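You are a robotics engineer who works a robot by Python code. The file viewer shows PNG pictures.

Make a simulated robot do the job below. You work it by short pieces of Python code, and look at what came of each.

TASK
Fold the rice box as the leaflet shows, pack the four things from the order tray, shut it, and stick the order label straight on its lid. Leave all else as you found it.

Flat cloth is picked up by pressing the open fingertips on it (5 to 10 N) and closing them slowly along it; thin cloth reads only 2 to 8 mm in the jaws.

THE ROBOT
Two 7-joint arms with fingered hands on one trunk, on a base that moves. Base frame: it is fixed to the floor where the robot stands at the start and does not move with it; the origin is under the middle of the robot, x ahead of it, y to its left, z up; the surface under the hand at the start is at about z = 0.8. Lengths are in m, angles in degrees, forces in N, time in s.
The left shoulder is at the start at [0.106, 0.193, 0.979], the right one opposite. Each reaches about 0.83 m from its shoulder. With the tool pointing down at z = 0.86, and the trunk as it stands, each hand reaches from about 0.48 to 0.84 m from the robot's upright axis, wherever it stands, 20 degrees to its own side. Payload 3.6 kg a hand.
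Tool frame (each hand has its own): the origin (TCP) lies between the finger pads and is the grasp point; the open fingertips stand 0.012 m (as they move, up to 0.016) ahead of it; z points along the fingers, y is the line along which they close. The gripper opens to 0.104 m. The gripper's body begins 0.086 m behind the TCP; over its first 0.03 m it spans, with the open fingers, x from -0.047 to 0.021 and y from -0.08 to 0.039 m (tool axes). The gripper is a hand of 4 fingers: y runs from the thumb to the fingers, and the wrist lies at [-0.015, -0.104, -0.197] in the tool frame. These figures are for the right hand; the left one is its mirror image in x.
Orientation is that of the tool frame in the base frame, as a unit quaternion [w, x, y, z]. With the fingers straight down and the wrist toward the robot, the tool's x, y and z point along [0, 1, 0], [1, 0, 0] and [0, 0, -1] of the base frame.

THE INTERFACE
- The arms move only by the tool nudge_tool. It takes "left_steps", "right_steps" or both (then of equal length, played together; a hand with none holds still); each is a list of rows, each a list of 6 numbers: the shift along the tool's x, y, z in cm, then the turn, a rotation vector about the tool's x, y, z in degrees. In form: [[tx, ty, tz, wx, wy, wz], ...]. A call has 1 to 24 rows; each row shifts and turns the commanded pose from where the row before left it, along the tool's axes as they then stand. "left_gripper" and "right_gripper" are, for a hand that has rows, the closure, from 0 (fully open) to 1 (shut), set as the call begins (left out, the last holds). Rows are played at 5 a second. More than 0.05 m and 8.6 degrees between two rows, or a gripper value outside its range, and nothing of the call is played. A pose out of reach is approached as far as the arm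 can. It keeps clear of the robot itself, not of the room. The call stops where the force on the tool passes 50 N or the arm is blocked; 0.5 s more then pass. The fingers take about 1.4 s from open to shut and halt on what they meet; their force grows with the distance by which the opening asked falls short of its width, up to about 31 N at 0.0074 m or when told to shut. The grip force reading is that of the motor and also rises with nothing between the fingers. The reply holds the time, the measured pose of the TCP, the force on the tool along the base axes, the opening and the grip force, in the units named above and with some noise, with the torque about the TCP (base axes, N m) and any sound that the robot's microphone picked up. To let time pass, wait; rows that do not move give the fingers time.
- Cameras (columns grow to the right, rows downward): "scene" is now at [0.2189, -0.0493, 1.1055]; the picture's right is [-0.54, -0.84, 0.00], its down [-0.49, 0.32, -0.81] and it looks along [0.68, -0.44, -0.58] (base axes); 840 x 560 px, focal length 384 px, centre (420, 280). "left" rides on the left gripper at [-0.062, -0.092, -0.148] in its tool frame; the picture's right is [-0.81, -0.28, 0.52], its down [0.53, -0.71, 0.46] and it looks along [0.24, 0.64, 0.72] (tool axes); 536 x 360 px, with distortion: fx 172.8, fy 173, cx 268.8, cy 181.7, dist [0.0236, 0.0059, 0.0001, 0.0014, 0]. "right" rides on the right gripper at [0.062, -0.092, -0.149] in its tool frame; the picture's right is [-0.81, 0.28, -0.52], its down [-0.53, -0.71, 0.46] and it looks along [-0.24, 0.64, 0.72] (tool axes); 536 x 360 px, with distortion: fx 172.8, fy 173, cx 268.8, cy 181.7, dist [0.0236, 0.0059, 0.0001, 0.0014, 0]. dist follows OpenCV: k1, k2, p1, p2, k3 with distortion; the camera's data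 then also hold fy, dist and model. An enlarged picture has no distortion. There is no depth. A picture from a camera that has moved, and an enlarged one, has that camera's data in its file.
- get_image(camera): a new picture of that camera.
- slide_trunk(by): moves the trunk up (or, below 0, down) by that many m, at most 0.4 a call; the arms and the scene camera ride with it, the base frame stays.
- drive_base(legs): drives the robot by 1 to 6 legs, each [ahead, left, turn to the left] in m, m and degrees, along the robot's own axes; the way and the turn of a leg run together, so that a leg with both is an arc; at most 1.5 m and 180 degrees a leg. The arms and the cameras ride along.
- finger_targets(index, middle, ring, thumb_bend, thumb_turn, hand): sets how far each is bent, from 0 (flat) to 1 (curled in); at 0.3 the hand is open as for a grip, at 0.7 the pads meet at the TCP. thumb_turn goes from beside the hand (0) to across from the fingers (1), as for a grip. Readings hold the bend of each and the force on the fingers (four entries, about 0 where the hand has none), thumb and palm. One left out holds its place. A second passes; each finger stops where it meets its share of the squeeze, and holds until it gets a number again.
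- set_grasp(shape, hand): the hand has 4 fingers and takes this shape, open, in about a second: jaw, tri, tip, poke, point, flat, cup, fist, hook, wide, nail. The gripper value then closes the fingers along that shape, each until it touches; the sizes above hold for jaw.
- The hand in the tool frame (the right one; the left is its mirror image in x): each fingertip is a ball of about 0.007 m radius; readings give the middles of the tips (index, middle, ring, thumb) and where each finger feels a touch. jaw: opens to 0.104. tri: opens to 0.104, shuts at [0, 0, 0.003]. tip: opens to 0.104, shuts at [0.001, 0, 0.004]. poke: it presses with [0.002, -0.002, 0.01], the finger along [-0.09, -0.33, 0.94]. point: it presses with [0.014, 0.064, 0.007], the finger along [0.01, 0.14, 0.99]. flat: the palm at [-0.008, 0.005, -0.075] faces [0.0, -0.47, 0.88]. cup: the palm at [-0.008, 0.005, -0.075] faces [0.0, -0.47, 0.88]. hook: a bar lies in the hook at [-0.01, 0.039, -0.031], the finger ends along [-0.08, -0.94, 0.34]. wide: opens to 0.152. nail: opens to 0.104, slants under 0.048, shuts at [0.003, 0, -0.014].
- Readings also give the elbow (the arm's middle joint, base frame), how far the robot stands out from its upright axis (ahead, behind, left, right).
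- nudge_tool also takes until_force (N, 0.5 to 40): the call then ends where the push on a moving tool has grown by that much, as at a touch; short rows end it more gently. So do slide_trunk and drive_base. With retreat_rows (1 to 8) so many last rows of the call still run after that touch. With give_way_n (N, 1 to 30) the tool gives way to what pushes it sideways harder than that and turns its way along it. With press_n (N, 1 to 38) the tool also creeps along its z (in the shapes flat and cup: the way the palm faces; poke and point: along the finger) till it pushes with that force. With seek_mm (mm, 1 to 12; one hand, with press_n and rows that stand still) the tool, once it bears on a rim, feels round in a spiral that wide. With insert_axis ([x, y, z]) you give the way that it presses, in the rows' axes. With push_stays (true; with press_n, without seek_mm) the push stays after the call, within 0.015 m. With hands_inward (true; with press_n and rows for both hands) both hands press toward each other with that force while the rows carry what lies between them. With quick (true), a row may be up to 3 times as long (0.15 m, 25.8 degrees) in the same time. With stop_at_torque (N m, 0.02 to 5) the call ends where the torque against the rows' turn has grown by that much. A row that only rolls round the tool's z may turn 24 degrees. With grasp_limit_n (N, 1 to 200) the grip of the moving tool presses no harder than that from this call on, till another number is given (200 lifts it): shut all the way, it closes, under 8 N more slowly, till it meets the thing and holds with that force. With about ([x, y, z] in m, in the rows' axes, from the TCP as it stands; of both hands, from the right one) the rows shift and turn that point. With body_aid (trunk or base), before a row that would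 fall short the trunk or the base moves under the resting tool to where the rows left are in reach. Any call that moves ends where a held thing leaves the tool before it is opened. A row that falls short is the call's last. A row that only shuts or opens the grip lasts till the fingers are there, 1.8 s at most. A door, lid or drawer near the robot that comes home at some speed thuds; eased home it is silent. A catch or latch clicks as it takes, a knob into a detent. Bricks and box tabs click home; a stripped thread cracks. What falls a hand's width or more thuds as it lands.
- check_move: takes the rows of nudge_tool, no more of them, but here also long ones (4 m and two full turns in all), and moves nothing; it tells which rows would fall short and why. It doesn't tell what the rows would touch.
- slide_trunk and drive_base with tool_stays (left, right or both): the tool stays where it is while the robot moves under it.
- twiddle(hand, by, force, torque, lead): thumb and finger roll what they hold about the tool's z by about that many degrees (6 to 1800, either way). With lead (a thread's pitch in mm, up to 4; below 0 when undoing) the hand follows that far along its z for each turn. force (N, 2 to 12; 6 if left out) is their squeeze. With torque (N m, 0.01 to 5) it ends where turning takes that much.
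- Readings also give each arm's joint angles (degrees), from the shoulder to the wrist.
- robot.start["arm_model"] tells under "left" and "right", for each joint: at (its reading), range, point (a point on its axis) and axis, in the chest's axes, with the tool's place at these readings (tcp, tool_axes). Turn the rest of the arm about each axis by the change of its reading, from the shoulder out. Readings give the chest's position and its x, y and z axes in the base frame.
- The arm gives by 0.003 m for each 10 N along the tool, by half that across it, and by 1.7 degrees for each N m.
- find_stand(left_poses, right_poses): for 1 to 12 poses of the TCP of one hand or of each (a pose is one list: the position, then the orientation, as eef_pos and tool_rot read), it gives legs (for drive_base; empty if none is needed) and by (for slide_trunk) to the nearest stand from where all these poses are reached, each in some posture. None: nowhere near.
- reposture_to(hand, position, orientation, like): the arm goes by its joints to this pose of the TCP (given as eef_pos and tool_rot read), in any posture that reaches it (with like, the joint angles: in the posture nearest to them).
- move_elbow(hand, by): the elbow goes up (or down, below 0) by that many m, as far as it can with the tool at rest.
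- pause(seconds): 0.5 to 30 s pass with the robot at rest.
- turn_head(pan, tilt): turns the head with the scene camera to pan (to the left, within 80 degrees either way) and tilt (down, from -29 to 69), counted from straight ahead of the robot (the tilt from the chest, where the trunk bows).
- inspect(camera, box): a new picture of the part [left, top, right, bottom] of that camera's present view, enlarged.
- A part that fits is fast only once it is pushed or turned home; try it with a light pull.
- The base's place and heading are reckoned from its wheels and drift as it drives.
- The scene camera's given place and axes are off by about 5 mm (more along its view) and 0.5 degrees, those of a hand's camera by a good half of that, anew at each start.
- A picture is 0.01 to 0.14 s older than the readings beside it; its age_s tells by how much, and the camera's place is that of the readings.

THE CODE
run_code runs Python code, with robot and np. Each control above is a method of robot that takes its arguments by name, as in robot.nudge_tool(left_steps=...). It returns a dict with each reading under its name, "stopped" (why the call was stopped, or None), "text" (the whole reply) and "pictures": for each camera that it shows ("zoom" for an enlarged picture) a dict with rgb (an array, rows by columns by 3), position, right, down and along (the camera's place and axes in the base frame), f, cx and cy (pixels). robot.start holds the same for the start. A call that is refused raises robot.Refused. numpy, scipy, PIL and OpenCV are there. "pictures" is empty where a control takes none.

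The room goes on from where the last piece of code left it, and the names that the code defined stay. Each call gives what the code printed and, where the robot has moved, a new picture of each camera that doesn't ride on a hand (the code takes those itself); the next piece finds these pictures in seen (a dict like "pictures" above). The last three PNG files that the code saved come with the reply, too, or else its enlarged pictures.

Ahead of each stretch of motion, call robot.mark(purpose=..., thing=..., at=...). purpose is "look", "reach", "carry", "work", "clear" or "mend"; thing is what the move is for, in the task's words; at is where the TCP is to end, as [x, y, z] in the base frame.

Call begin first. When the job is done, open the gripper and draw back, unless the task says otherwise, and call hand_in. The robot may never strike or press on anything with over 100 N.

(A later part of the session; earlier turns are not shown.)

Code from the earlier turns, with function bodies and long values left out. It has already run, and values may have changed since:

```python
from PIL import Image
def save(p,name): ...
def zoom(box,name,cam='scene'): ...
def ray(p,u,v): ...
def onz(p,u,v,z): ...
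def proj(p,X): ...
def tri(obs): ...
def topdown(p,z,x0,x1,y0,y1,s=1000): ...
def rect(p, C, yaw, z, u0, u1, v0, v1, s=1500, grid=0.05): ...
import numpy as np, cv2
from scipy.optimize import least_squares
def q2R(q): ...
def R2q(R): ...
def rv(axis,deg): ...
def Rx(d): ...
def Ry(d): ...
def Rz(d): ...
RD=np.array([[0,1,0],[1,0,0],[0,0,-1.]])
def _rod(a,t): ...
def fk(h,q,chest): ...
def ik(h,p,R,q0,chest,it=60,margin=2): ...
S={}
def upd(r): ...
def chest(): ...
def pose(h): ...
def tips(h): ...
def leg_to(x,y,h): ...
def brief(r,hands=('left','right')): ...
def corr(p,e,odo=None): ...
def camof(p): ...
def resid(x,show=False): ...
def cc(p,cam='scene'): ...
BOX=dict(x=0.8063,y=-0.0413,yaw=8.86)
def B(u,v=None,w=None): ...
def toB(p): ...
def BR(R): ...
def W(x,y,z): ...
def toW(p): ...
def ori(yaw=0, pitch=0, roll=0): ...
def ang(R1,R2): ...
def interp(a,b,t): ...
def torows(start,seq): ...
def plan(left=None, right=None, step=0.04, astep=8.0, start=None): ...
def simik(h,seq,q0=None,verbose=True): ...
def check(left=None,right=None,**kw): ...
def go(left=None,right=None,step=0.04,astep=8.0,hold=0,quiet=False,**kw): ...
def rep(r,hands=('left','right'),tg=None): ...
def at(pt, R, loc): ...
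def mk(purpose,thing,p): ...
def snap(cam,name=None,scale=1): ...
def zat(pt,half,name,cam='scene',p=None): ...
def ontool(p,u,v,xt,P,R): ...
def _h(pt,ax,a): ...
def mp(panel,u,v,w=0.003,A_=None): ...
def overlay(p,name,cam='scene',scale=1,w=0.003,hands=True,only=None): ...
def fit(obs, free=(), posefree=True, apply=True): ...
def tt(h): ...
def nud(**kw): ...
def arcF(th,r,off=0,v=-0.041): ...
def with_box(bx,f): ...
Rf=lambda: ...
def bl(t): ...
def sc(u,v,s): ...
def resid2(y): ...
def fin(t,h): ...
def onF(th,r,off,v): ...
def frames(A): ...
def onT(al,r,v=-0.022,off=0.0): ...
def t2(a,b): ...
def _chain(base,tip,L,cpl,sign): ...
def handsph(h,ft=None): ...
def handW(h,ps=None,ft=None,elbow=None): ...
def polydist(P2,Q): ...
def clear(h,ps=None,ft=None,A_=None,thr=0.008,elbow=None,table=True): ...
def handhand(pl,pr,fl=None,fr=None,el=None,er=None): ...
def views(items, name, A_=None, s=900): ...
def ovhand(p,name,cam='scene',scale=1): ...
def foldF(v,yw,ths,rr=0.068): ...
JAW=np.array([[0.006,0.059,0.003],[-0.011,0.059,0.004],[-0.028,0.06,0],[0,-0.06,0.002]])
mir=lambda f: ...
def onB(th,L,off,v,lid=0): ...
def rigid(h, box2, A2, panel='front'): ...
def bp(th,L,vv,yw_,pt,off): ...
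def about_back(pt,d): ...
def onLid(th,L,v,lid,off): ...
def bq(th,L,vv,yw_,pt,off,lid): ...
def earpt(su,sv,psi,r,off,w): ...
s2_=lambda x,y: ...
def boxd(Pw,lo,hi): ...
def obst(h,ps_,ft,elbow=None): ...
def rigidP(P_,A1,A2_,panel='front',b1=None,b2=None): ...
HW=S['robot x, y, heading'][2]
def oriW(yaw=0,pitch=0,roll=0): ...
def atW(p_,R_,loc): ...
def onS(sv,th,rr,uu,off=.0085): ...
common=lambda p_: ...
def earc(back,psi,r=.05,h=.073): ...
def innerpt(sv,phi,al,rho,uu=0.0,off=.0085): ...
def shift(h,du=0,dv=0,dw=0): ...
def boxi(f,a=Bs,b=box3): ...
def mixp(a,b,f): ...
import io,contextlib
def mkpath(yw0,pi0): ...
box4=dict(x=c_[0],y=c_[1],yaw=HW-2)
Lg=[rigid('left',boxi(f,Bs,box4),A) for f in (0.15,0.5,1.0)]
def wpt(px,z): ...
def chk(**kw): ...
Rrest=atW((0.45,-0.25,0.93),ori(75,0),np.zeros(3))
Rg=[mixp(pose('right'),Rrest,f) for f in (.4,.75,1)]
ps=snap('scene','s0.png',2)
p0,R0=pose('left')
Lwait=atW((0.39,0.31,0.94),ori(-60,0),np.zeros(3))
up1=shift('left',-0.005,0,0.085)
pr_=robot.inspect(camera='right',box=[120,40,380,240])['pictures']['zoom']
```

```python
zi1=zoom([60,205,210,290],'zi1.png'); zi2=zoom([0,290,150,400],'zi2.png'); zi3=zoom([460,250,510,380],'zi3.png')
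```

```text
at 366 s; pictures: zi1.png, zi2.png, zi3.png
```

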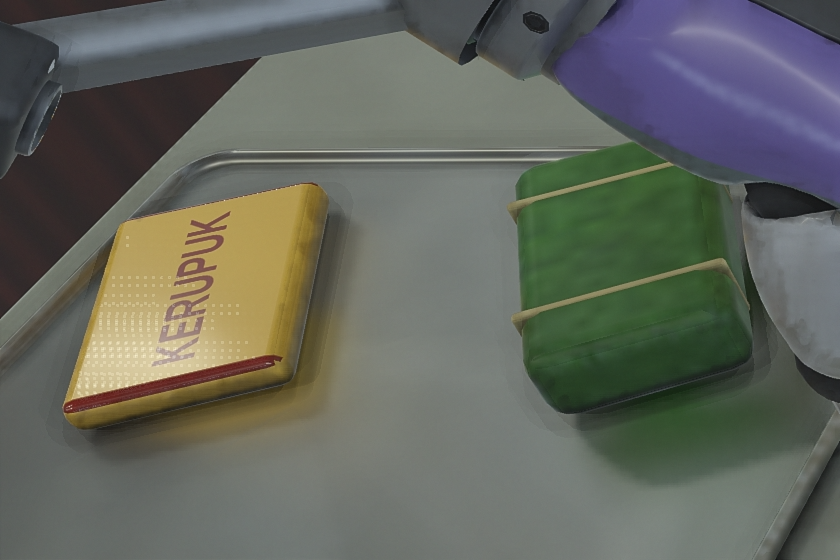

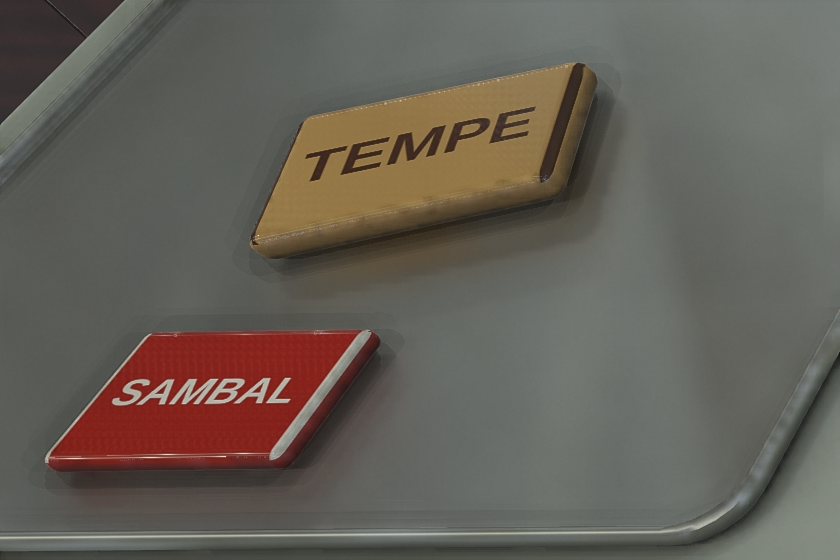

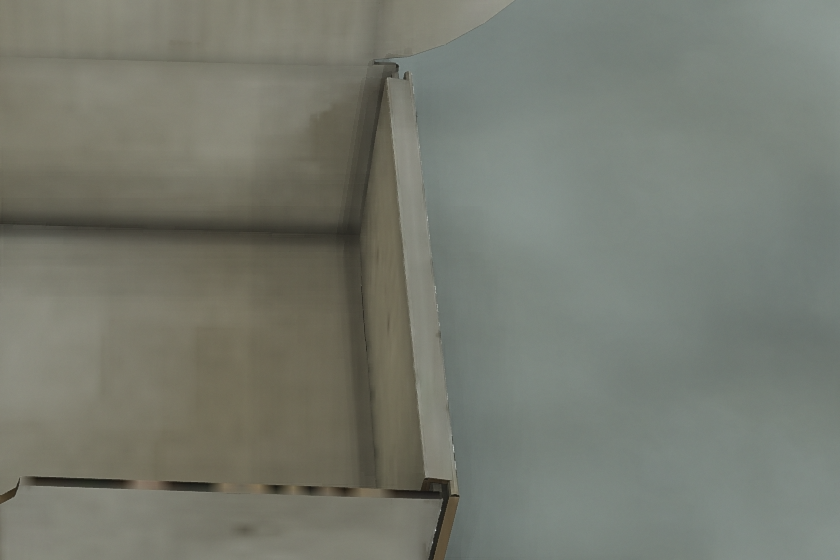

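```python
from scipy import ndimage as ndi
def seg(p_,kind,seed):
    rgb=p_['rgb'].astype(np.uint8); hsv=cv2.cvtColor(np.ascontiguousarray(rgb),cv2.COLOR_RGB2HSV).astype(int); H_,S_,V_=hsv[...,0],hsv[...,1],hsv[...,2]
    if kind=='rice': m=(H_>40)&(H_<75)&(S_>105)
    elif kind in('kerupuk','tempe'): m=((H_<32)|(H_>165))&(S_>(125 if kind=='kerupuk' else 100))&(V_>45)
    else: m=((H_<10)|(H_>165))&(S_>110)&(V_>45)
    m=ndi.binary_opening(m,iterations=1); m=ndi.binary_closing(m,iterations=6 if kind!='sambal' else 9)
    lab,n=ndi.label(m); l=lab[seed[1],seed[0]]
    if l==0: l=np.argmax(np.bincount(lab[lab>0]))
    return ndi.binary_fill_holes(lab==l)
DIRS=np.array([[np.cos(a),np.sin(a)] for a in np.radians(np.arange(0,360,7.5))])
def supp(m):
    yy,xx=np.nonzero(m); return (np.c_[xx,yy]@DIRS.T).max(0)+0.5
ZF=0.8025
def corners(x,r_=0,zf=ZF):
    cx,cy,yw,L_,W_,H_=x[:6]; Rr=Rz(yw)
    return np.array([np.array([cx,cy,zf+H_/2])+Rr@np.array([a*(L_/2-r_),b*(W_/2-r_),c*(H_/2-r_)]) for a in(-1,1) for b in(-1,1) for c in(-1,1)])
def msupp(pc_,x,r_,zf=ZF):
    C_=corners(x,r_,zf); uv=np.array([proj(pc_,c)[:2] for c in C_]); dep=(C_-np.array(pc_['position']))@np.array(pc_['along'])
    return (uv@DIRS.T+(r_*pc_['f']/dep)[:,None]).max(0)
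def fititem(views_,x0,r_,free=range(6),zf=ZF):
    free=list(free)
    def res(y):
        x=np.array(x0,float); x[free]=y; return np.concatenate([((msupp(pc_,x,r_,zf)-h_)*wt) for pc_,h_,wt in views_])
    s=least_squares(res,np.array(x0,float)[free],x_scale=np.array([.001,.001,1,.001,.001,.001])[free],loss='soft_l1',f_scale=2)
    x=np.array(x0,float); x[free]=s.x; return x,np.sqrt(np.mean(s.fun**2))
def drawitem(img,pc_,x,zf=ZF):
    uv=np.array([proj(pc_,c)[:2] for c in corners(x,0,zf)])
    for i in range(8):
        for j in range(i):
            if bin(i^j).count('1')==1: cv2.line(img,tuple(np.round(uv[i]).astype(int).tolist()),tuple(np.round(uv[j]).astype(int).tolist()),(0,255,255),1)
IT={}; RAD={'rice':.009,'kerupuk':.005,'tempe':.004,'sambal':.003}; V0={}
im1=np.ascontiguousarray(zi1['rgb']).astype(np.uint8).copy(); im2=np.ascontiguousarray(zi2['rgb']).astype(np.uint8).copy()
for k,p_,seed,c,yw,dim,im in [('rice',zi1,(620,240),(.69,.42),26,(.11,.06,.035),im1),('kerupuk',zi1,(270,260),(.69,.565),21,(.1,.06,.018),im1),('tempe',zi2,(420,190),(.537,.486),106,(.075,.046,.015),im2),('sambal',zi2,(200,360),(.46,.5),92,(.058,.04,.008),im2)]:
    m=seg(p_,k,seed); pc_=cc(p_,'scene'); wt=np.ones(len(DIRS))
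    if k=='rice': a=np.arange(0,360,7.5); wt[(a>262)&(a<350)]=0
    c3=W(c[0],c[1],.8); V0[k]=(pc_,supp(m),wt)
    x,e=fititem([V0[k]],[c3[0],c3[1],yw+HW,*dim],RAD[k]); IT[k]=x
    print(k,np.round(toW(np.r_[x[:2],.8])[:2],4),round(x[2]-HW,1),np.round(x[3:],4),round(e,2))
    cs,_=cv2.findContours(m.astype(np.uint8),cv2.RETR_EXTERNAL,cv2.CHAIN_APPROX_NONE); cv2.drawContours(im,cs,-1,(255,0,255),1); drawitem(im,pc_,x)
Image.fromarray(im1).save('i1.png'); Image.fromarray(im2).save('i2.png')
```

```text
rice [0.7054 0.434 ] 26.0 [0.0479 0.049  0.0456] 1.53
kerupuk [0.6909 0.5651] 24.4 [0.0958 0.0602 0.0174] 4.29
tempe [0.5406 0.4951] 108.3 [0.0766 0.049  0.0099] 1.13
sambal [0.4611 0.5019] 91.2 [0.062  0.0405 0.006 ] 0.6
at 366 s; pictures: i1.png, i2.png
```

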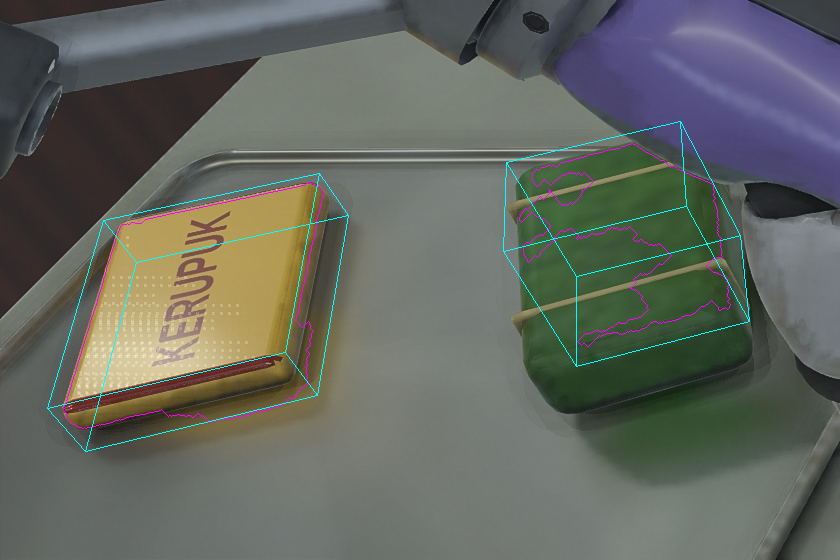

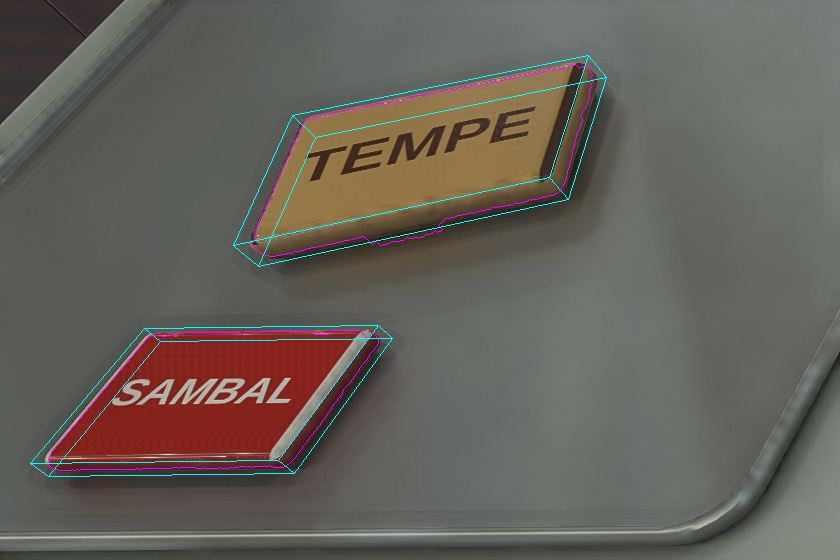

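```python
OUTL={'rice':(zi1,[(516,187),(522,173),(540,165),(632,143),(735,225),(746,270),(752,335),(750,358),(738,369),(580,412),(560,412),(545,403),(527,375),(522,340)]),
'kerupuk':(zi1,[(119,226),(130,218),(305,183),(320,186),(329,198),(296,372),(288,384),(92,428),(72,427),(64,413),(66,400)]),
'tempe':(zi2,[(303,120),(312,115),(578,63),(590,66),(597,78),(595,95),(566,188),(552,199),(275,258),(258,254),(249,242)]),
'sambal':(zi2,[(150,333),(365,330),(376,333),(381,342),(290,464),(282,469),(60,471),(48,467),(45,459)])}
im1=np.ascontiguousarray(zi1['rgb']).astype(np.uint8).copy(); im2=np.ascontiguousarray(zi2['rgb']).astype(np.uint8).copy()
IT['rice'][3:]=(.1,.06,.035)
for k,(p_,pp) in OUTL.items():
    pc_=cc(p_,'scene'); wt=np.ones(len(DIRS))
    if k=='rice': a=np.arange(0,360,7.5); wt[(a>258)&(a<345)]=0
    V0[k]=(pc_,(np.array(pp)@DIRS.T).max(0),wt)
    x,e=fititem([V0[k]],IT[k],RAD[k]); IT[k]=x
    print(k,np.round(toW(np.r_[x[:2],.8])[:2],4),round(x[2]-HW,1),np.round(x[3:],4),round(e,2))
    drawitem(im1 if p_ is zi1 else im2,pc_,x)
Image.fromarray(im1).save('i1.png'); Image.fromarray(im2).save('i2.png')
```

```text
rice [0.705 0.437] 28.2 [0.1089 0.0605 0.028 ] 1.23
kerupuk [0.6965 0.5713] 23.9 [0.0989 0.0606 0.0121] 1.02
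tempe [0.5404 0.4945] 108.0 [0.0774 0.0491 0.0103] 0.74
sambal [0.4611 0.5019] 90.9 [0.0627 0.0408 0.006 ] 0.72
at 366 s; pictures: i1.png, i2.png
```

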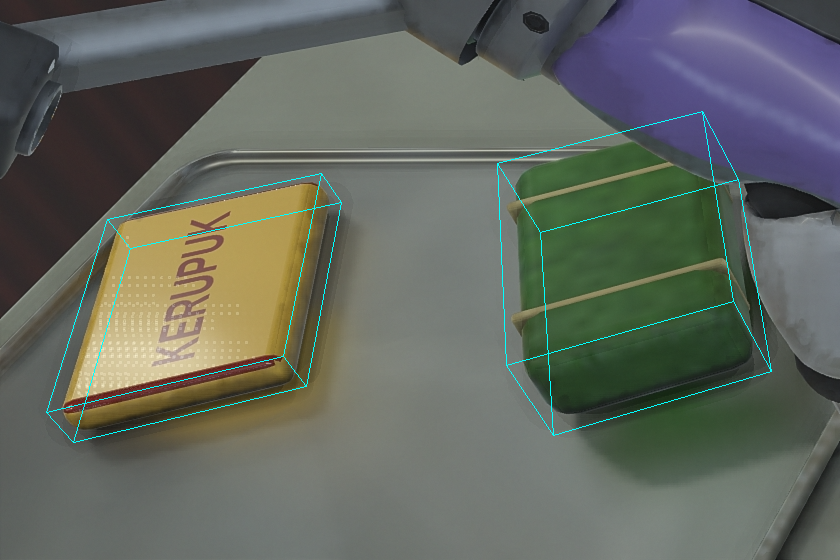

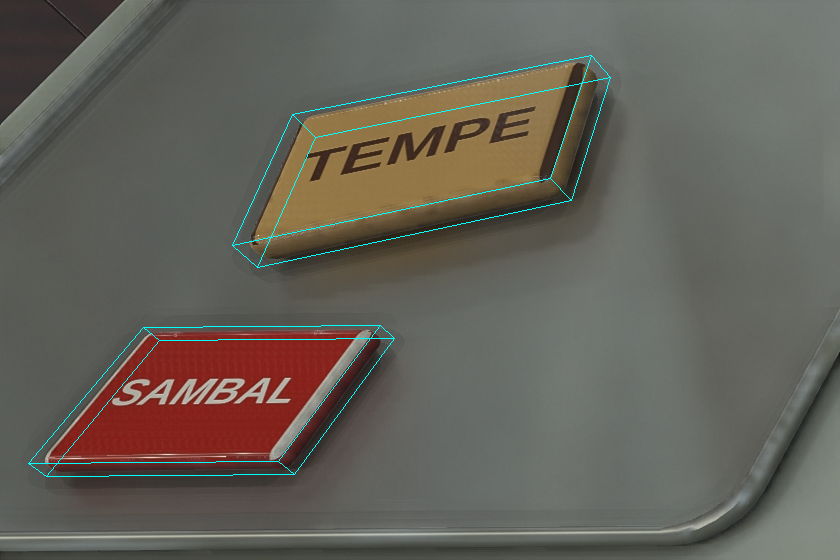

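```python
Lwait=atW((0.46,0.27,0.93),ori(-62,0),np.zeros(3))
chk(left=[Lwait])
mk('reach','rice packet',W(0.58,0.49,0.93))
r=go(left=[Lwait],step=0.04,left_gripper=0.17)
RP0=list(S['robot x, y, heading'])
r=robot.drive_base(legs=[[0.12,0.22,0]],tool_stays='right'); rep(r)
r=robot.pause(seconds=0.5); upd(r)
print(RP0,S['robot x, y, heading'])
ps=snap('scene','s0.png',2); overlay(ps,'o0.png','scene',2)
```

```text
left rows 5 worst [0. 0. 0.] q [111  80 -78 111 110 -61 -36] elbowW [0.1631 0.4934 1.1136] every row is in reach 
t 367.1 stopped: None
  left B [-0.0589  0.2294  0.1283] err 0.0023 0.6 F [ 0.5 -0.4 -0.1] ff [0.0, 0.0, 0.0, 0.0, 0.0, 0.1] open 0.0864 q [111  80 -78 111 110 -61 -36]
  extra {"left joints allow a turn about the tool's z of": [160.0, -190.0]}
t 372.7 stopped: None
  left B [0.0564 0.4509 0.1276]  F [-0.4  0.  -0.1] ff [0.0, 0.0, 0.0, 0.0, 0.0, 0.1] open 0.0864 q [111  80 -78 111 110 -61 -36]
  right B [-0.047  -0.2934  0.1315]  F [-1.3 -0.1  0. ] ff [0.1, 0.1, 0.0, 0.0, 0.0, 0.0] open 0.0989 q [106 104 -77  95 130 -84 -86]
[0.2189, 0.213, -25.2] [0.4225, 0.3532, -25.1]
at 373 s; pictures: scene, s0.png, o0.png
```

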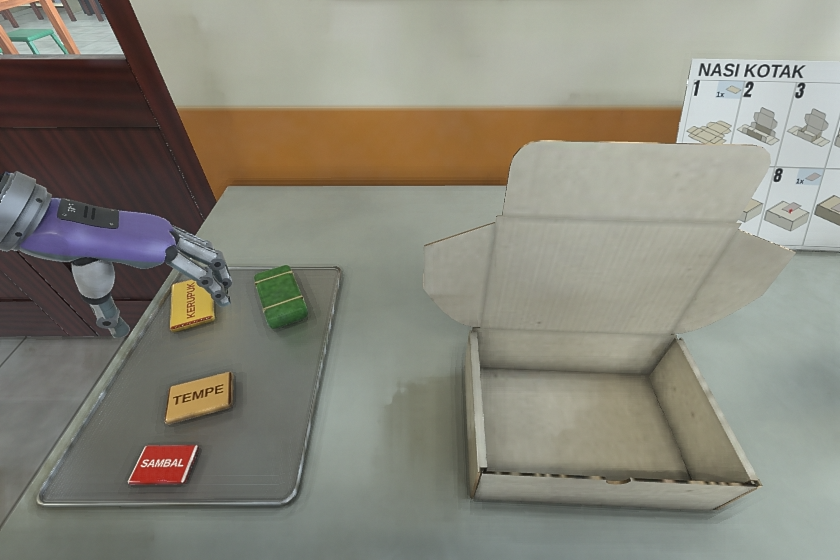

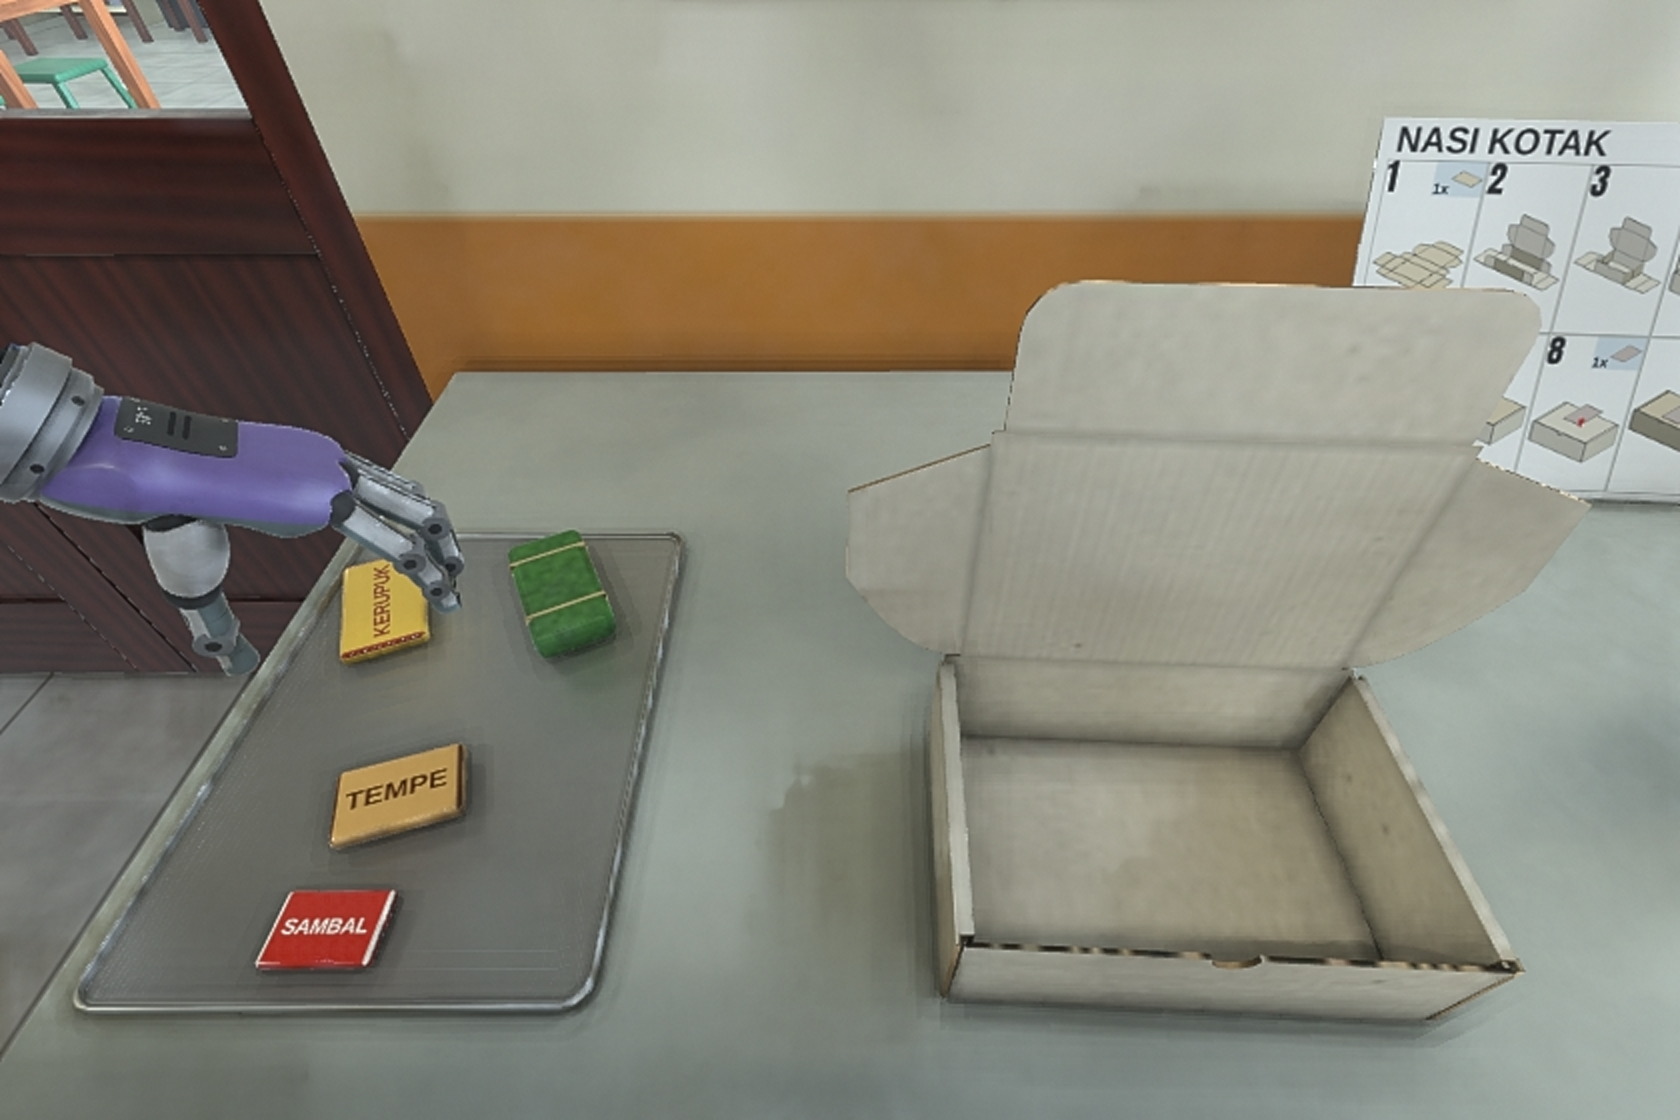

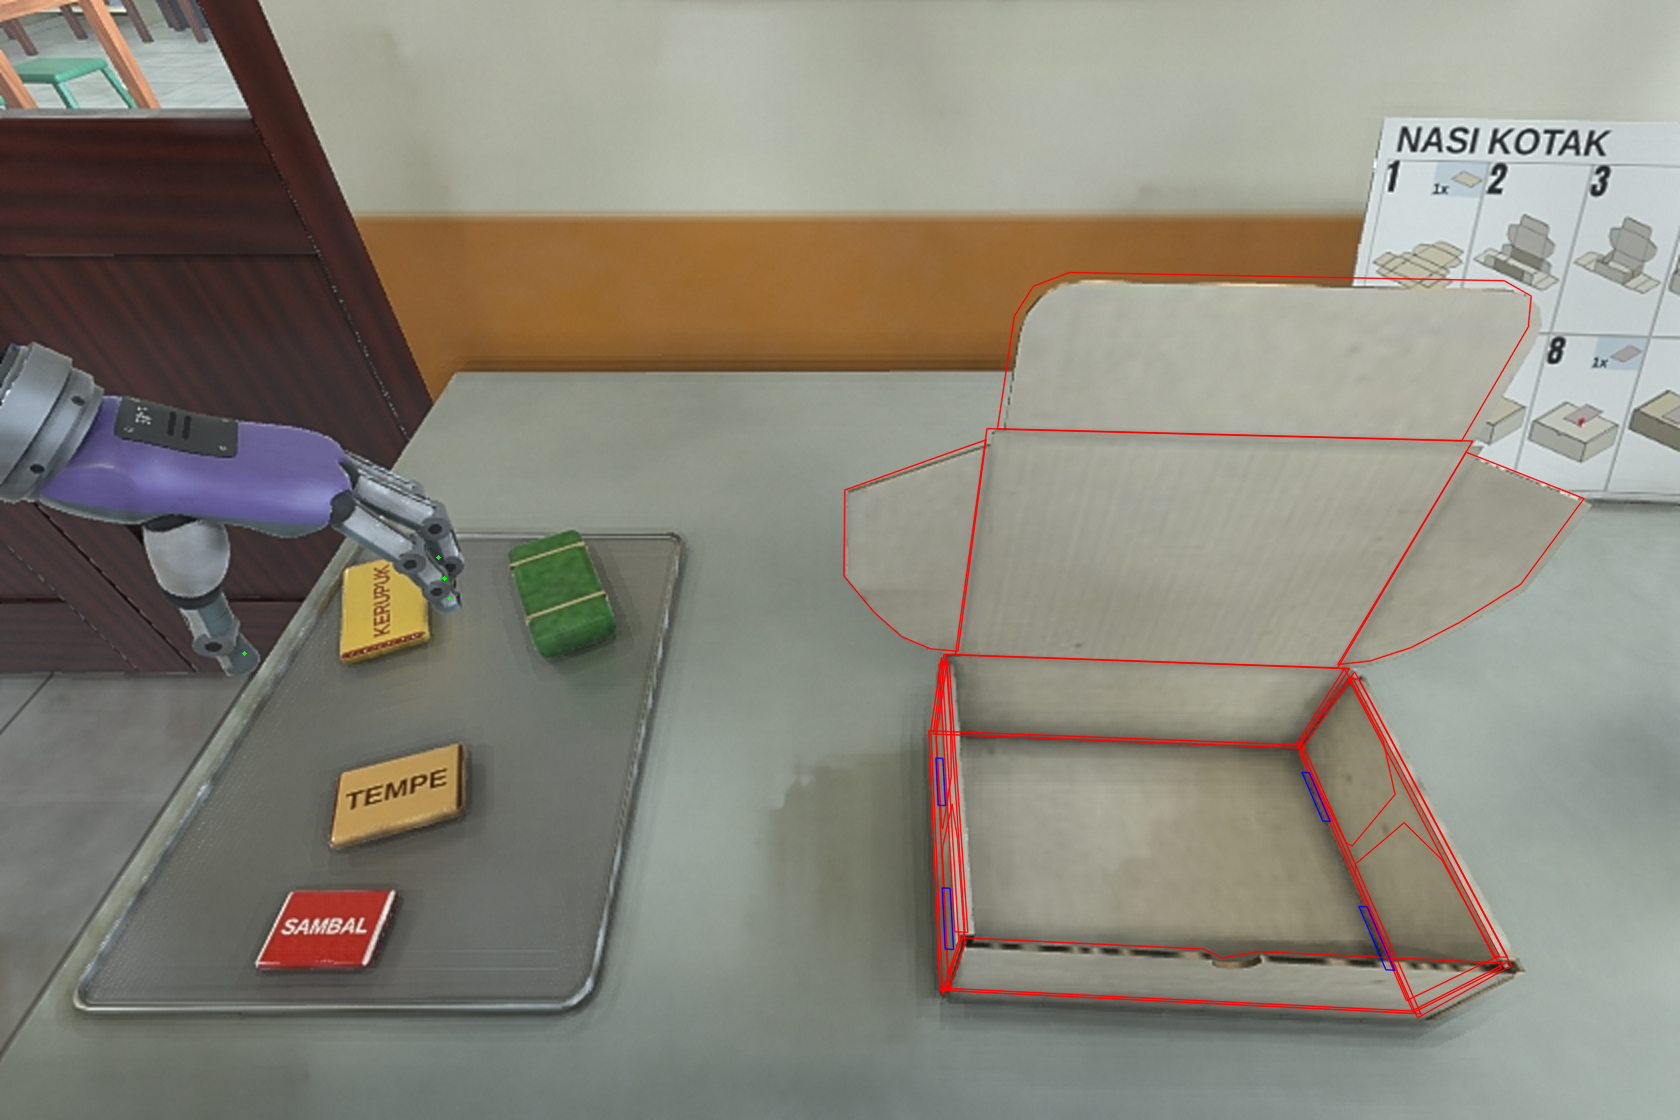

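```python
print(toW(B(0,0,0)))
zj1=zoom([160,250,320,350],'zj1.png'); zj2=zoom([110,360,270,500],'zj2.png')
```

```text
[ 0.3852 -0.1742  0.8   ]
at 373 s; pictures: zj1.png, zj2.png
```

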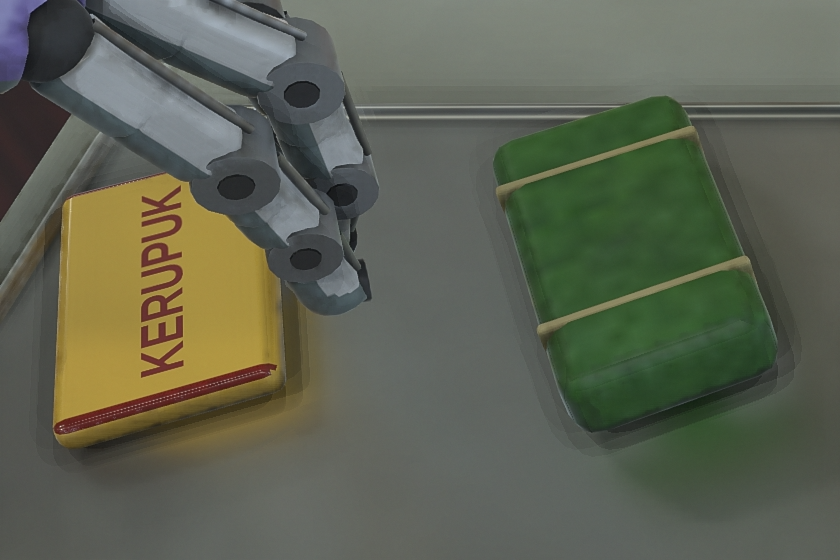

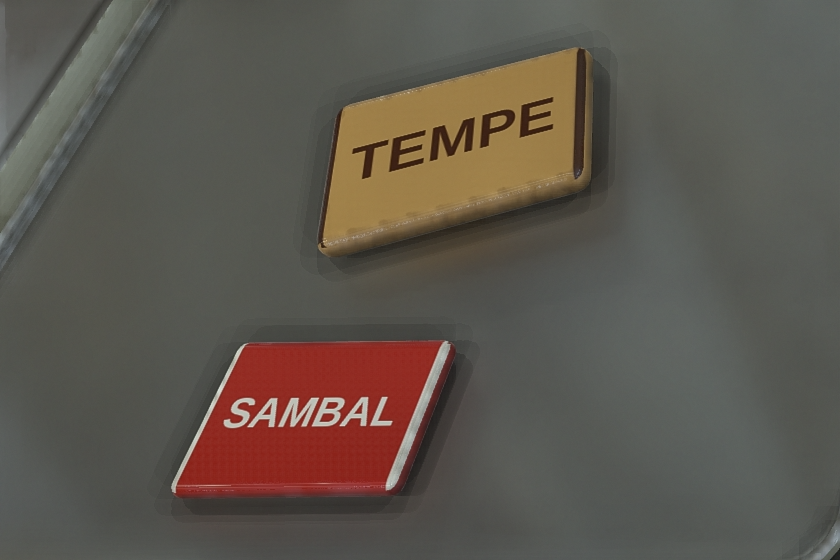

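```python
OUT2={'rice':(zj1,[(494,163),(499,149),(512,141),(650,98),(668,96),(679,104),(758,290),(777,350),(775,366),(764,373),(612,429),(592,431),(575,422),(563,400),(540,330)]),
'kerupuk':(zj1,[(63,202),(70,196),(160,173),(281,290),(285,375),(281,390),(265,397),(80,447),(62,445),(53,432)]),
'tempe':(zj2,[(338,111),(346,105),(577,47),(588,51),(594,64),(591,180),(583,192),(335,256),(323,255),(317,245)]),
'sambal':(zj2,[(243,345),(248,343),(446,341),(454,344),(457,352),(403,489),(395,495),(180,497),(171,490)])}
V1={}; a=np.arange(0,360,7.5)
for k,(p_,pp) in OUT2.items():
    pc_=cc(p_,'scene'); wt=np.ones(len(DIRS))
    if k=='kerupuk': wt[(a>258)&(a<357)]=0
    V1[k]=(pc_,(np.array(pp)@DIRS.T).max(0),wt)
    x,e=fititem([V1[k]],IT[k],RAD[k]); print(k,'free',np.round(x[:2]-IT[k][:2],4),round(x[2]-IT[k][2],1),np.round(x[3:],4),round(e,2))
    x2,e=fititem([V0[k],V1[k]],IT[k],RAD[k]); print('   both',np.round(x2[:2]-IT[k][:2],4),round(x2[2]-IT[k][2],1),np.round(x2[3:],4),round(e,2))
    x3=IT[k].copy(); x3[3:]=(IT[k][3:]+x[3:])/2 if k!='kerupuk' else IT[k][3:]
    x3,e=fititem([V1[k]],x3,RAD[k],free=[0,1,2]); print('   used',np.round(x3[:2]-IT[k][:2],4),round(x3[2]-IT[k][2],1),np.round(x3[3:],4),round(e,2)); IT[k]=x3
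obs=[(ps,'scene',('sL',-0.0805,0.123,0.0015),s2_(945,996)),(ps,'scene',('sL',-0.0805,0.2015,0.0015),s2_(962,945)),(ps,'scene',('sR',-0.0805,-0.2015,0.0015),s2_(1522,971)),(ps,'scene',('sR',-0.0805,-0.123,0.0015),s2_(1428,1018)),(ps,'scene',('back',0.157,0.12,0.0015),s2_(945,656)),(ps,'scene',('back',0.157,-0.12,0.0015),s2_(1355,671)),(ps,'scene',('lid',0.311,0.113),s2_(993,432)),(ps,'scene',('lid',0.311,-0.113),s2_(1481,447))]
fit(obs,free=('back',))
```

```text
rice free [ 0.0021 -0.0032] -0.2 [0.1149 0.0588 0.0231] 1.14
   both [-0.0065 -0.003 ] -1.0 [0.0976 0.058  0.0369] 3.63
   used [ 0.0007 -0.0034] -0.1 [0.1119 0.0596 0.0255] 1.68
kerupuk free [-0.0004 -0.0034] -0.3 [0.0988 0.0595 0.0126] 0.78
   both [-0.0042 -0.0029] -0.9 [0.0924 0.0581 0.0171] 3.95
   used [ 0.0002 -0.0037] -0.4 [0.0989 0.0606 0.0121] 1.14
tempe free [-0.001  -0.0035] 0.0 [0.0762 0.0504 0.0099] 0.68
   both [-0.0027 -0.0027] 0.2 [0.0759 0.0471 0.0137] 4.68
   used [-0.0011 -0.0036] 0.1 [0.0768 0.0497 0.0101] 0.9
sambal free [-0.0011 -0.0037] 0.3 [0.0618 0.0406 0.006 ] 0.76
   both [-0.0025 -0.0032] 1.3 [0.0594 0.039  0.0101] 5.73
   used [-0.001  -0.0037] 0.2 [0.0623 0.0407 0.006 ] 1.05
fit [  0.6948   0.0305 -27.1014] {'back': np.float64(86.3)} res mm [1.1 0.8 1.3 2.1 1.5 1.5 0.8 1.3]
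at 373 s; pictures: none, as the robot has not moved
```

```python
def JLo(o):
    y=o/2+.007; dz=0.005*max(0,1-((o-.05)/.06)**2)
    return np.array([[-.006,y,.003+dz],[.011,y,.004+dz],[.028,y+.001,dz],[0,-y-.001,.002+dz]])
def grasp_pose(k,z,dyaw=-90,xo=0.003):
    x=IT[k]; Rb=Rz(x[2]+dyaw)@RD
    return (np.array([x[0],x[1],z])-Rb@np.array([xo,0,0]),Rb)
def upp(P_,dz): return (P_[0]+np.array([0,0,dz]),P_[1])
G=grasp_pose('rice',0.824)
print(np.round(toB(G[0]),3), np.round(G[1]-BR(ori(IT['rice'][2]-90-BOX['yaw'],0)),3).max())
PL=at(np.array([0.008,-0.048,0.0245]),ori(-90,0),np.array([.003,0,0]))
via=at(np.array([0.02,0.27,0.125]),ori(-80,0),np.zeros(3))
via2=at(np.array([0.004,0.10,0.125]),ori(-90,0),np.zeros(3))
seqr=[upp(G,.06),G,upp(G,.05),via,via2,upp(PL,.09),PL]
for P_ in seqr[3:]: print(clear('left',P_,JLo(.06),thr=.02))
print(clear('left',PL,JLo(.08),thr=.02),handhand(PL,pose('right'),JLo(.08),JAW))
chk(left=seqr)
GK=grasp_pose('kerupuk',0.82); chk(left=[upp(GK,.06),GK])
```

```text
[0.183 0.402 0.024] 0.0


wrist-tuck:15
middle-iR:5 middletip-base:6 indextip-base:7 wrist-lid:7 thumbtip-base:8 middle-eBR:8 wrist-tuck:9 middletip-table:9 ring-iR:9 ringtip-base:10 indextip-table:10 thumbtip-table:11 middletip-iR:11 middle-sR:11 ring-eBR:12 ringtip-iR:12 ringtip-table:13 index-iR:14 middletip-eBR:14 ring-sR:15 middle-tR:15 ringtip-eBR:15 ring-tR:16 indextip-iR:16 index-eFR:17 middletip-sR:17 middle-eFR:18 index-eBR:18 ringtip-sR:18 middle-base:19 indextip-eFR:20 index-sR:20
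middle-iR:1 middletip-iR:3 middle-eBR:4 ring-iR:5 ringtip-iR:5 middletip-eBR:6 middletip-base:7 middle-sR:7 wrist-lid:7 ring-eBR:8 indextip-base:8 ringtip-eBR:8 wrist-tuck:9 index-iR:9 thumbtip-base:9 indextip-iR:9 middletip-sR:9 middletip-table:10 ring-sR:11 ringtip-base:11 indextip-table:11 middle-tR:11 ringtip-sR:11 thumbtip-table:12 index-eFR:12 ring-tR:12 indextip-eFR:13 index-eBR:13 indextip-eBR:13 ringtip-table:14 index-sR:15 middle-eFR:15 indextip-sR:15 middletip-eFR:17 index-tR:18 middle/middletip:135
left rows 26 worst [ 0.  0. 22.] q [109   0 -94  90  78 -49  -1] elbowW [0.3815 0.1661 1.0501] every row is in reach 
left rows 6 worst [0. 0. 3.] q [103  58 -79  62 119 -67 -73] elbowW [0.2585 0.4447 1.0648] every row is in reach
at 373 s; pictures: scene
```

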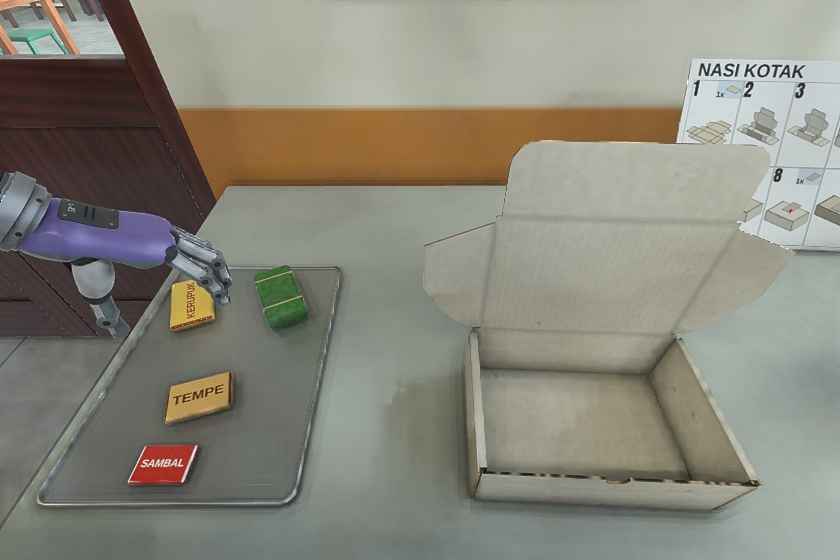

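```python
G=grasp_pose('rice',0.8235,xo=0.007)
mk('reach','rice packet',G)
r=go(left=[upp(G,.05),G],step=0.035,left_gripper=0.17)
def drawall(p_,cam,name,scale=1):
    im=np.ascontiguousarray(p_['rgb']).astype(np.uint8).copy(); pc_=cc(p_,cam)
    for k in IT: 
        try: drawitem(im,pc_,IT[k])
        except Exception: pass
    Image.fromarray(im).save(name)
z_=zat(G[0],70,'z.png')
pl_=robot.inspect(camera='left',box=[170,110,370,320])['pictures']['zoom']; save(pl_,'l0.png')
print(np.round(tips('left'),4))
```

```text
t 375.6 stopped: None
  left B [0.1783 0.3989 0.0229] err 0.0014 0.3 F [-0.2  0.1 -0.2] ff [0.1, 0.0, 0.0, 0.1, 0.0, 0.0] open 0.0864 q [103  54 -81  83 104 -53 -42]
  extra {"left joints allow a turn about the tool's z of": [80.0, -220.0]}
[[1.0319 0.2537 0.8182]
 [1.0491 0.2547 0.8191]
 [1.0651 0.2555 0.8224]
 [1.0333 0.3556 0.8204]]
at 376 s; pictures: scene, z.png, l0.png
```

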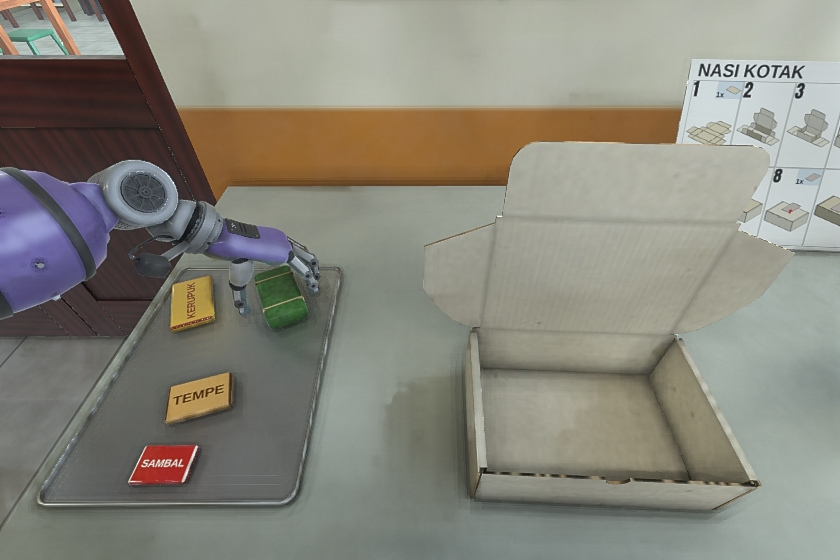

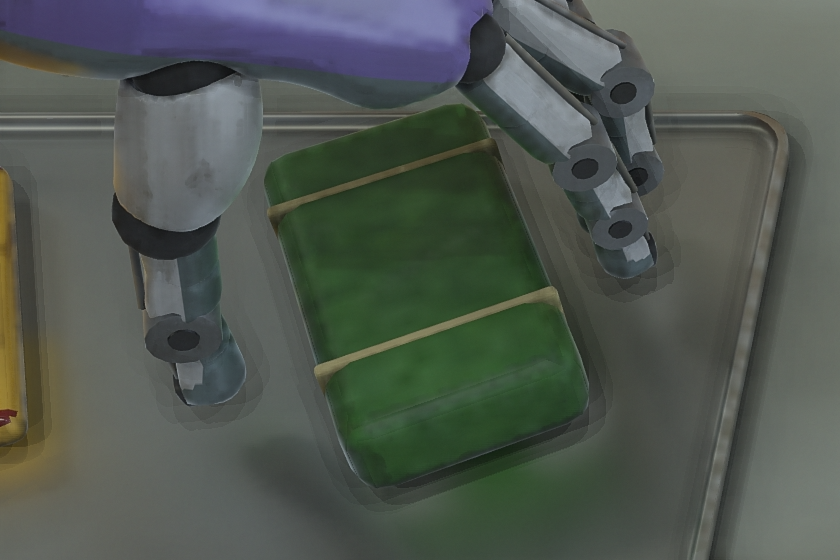

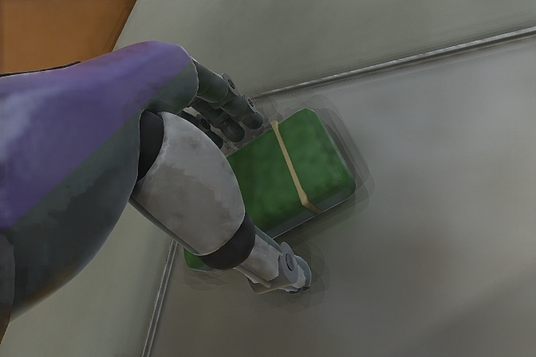

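```python
r=go(left=[upp(pose('left'),-.002)],hold=6,left_gripper=1.0,grasp_limit_n=16)
for i in range(4):
    print(np.round(S['left_fingertips'],3).tolist(),S['left_finger_force'])
    if S['left_finger forces'][4]>6: break
    r=robot.pause(seconds=0.6); rep(r,['left'])
z_=zat(G[0],70,'z.png')
```

```text
t 377.5 stopped: None
  left B [0.1792 0.3994 0.0214] err 0.0011 0.0 F [0.3 0.6 0.4] ff [2.8, 0.0, 0.6, 0.1, 3.7, 0.0] open 0.0558 q [103  54 -81  83 104 -53 -43]
  extra {'left_mean force': [-0.05, -0.15, -0.15], 'left_touch': [[-0.0063, 0.0286, 0.0045], None, [0.0269, 0.0281, 0.0004], [0.0003, -0.0306, 0.0035]], 'right_mean force': [0.07, 0.31, 0.04], "left joints allow a turn about the tool's z of": [80.0, -220.0]}
[[-0.006, 0.033, 0.004], [0.011, 0.036, 0.004], [0.027, 0.034, -0.0], [0.0, -0.035, 0.003]] 16.2
t 378.1 stopped: None
  left B [0.1792 0.3993 0.0212]  F [ 0.   0.1 -0.2] ff [9.5, 3.9, 2.3, 0.1, 15.3, 0.0] open 0.0516 q [103  54 -81  83 104 -53 -43]
  extra {'left_mean force': [0.31, -0.49, 0.18], 'left_touch': [[-0.006, 0.029, 0.0037], [0.0113, 0.0291, 0.004], [0.0269, 0.0289, 0.0], [0.0003, -0.029, 0.0029]], 'right_mean force': [0.06, -0.15, 0.13]}
[[-0.006, 0.033, 0.004], [0.011, 0.034, 0.004], [0.028, 0.034, 0.001], [-0.001, -0.034, 0.003]] 15.8
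at 378 s; pictures: scene, z.png
```

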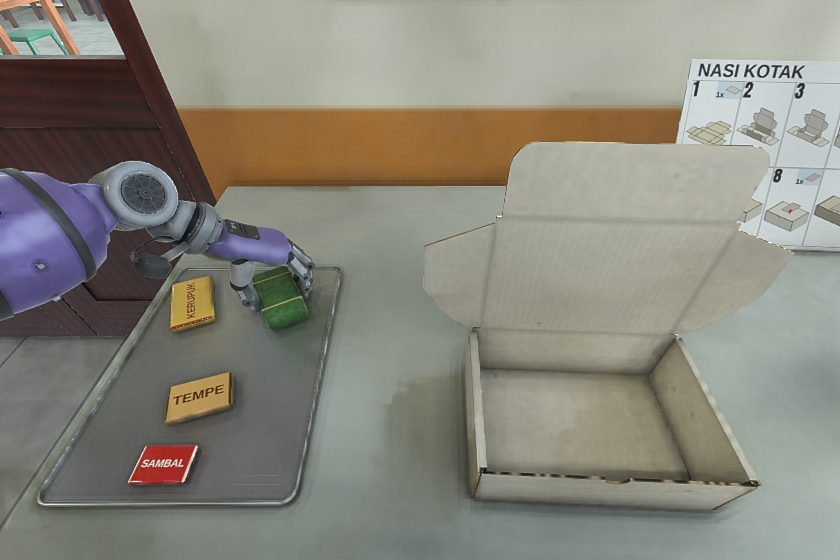

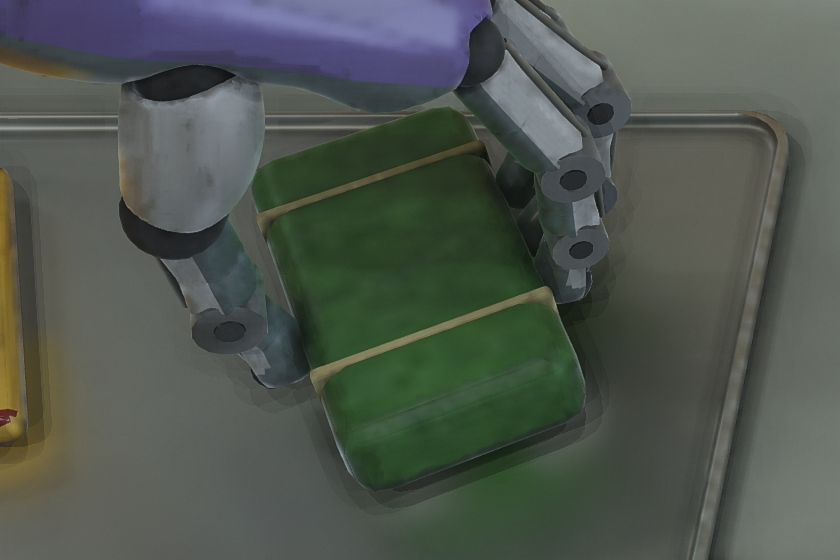

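```python
G=pose('left')
PL=at(np.array([0.007,-0.040,0.0222]),ori(-90,0),np.array([.007,0,0]))
via=at(np.array([0.015,0.27,0.122]),ori(-80,0),np.zeros(3))
via2=at(np.array([-0.004,0.09,0.122]),ori(-88,0),np.zeros(3))
mk('carry','rice packet',PL)
r=go(left=[upp(G,.015),upp(G,.05),via,via2,upp(PL,.075),upp(PL,.012)],step=0.04,hold=2)
print(S['left_mean force'])
z_=zat(PL[0],110,'z.png')
```

```text
t 382.3 stopped: None
  left B [-0.0001 -0.0398  0.0353] err 0.0011 0.3 F [-0.3 -0.  -1.5] ff [9.3, 3.5, 2.2, 0.0, 15.1, 0.0] open 0.0505 q [109   2 -93  93  77 -50   0]
  extra {'left_mean force': [0.45, -0.14, -1.84], 'left_touch': [[-0.0064, 0.0292, 0.0041], [0.0104, 0.0287, 0.0041], [0.0267, 0.0282, 0.0], [-0.0002, -0.0292, 0.0033]], 'right_mean force': [-0.29, 0.01, -0.24], "left joints allow a turn about the tool's z of": [70.0, -110.0]}
[0.45, -0.14, -1.84]
at 382 s; pictures: scene, z.png
```

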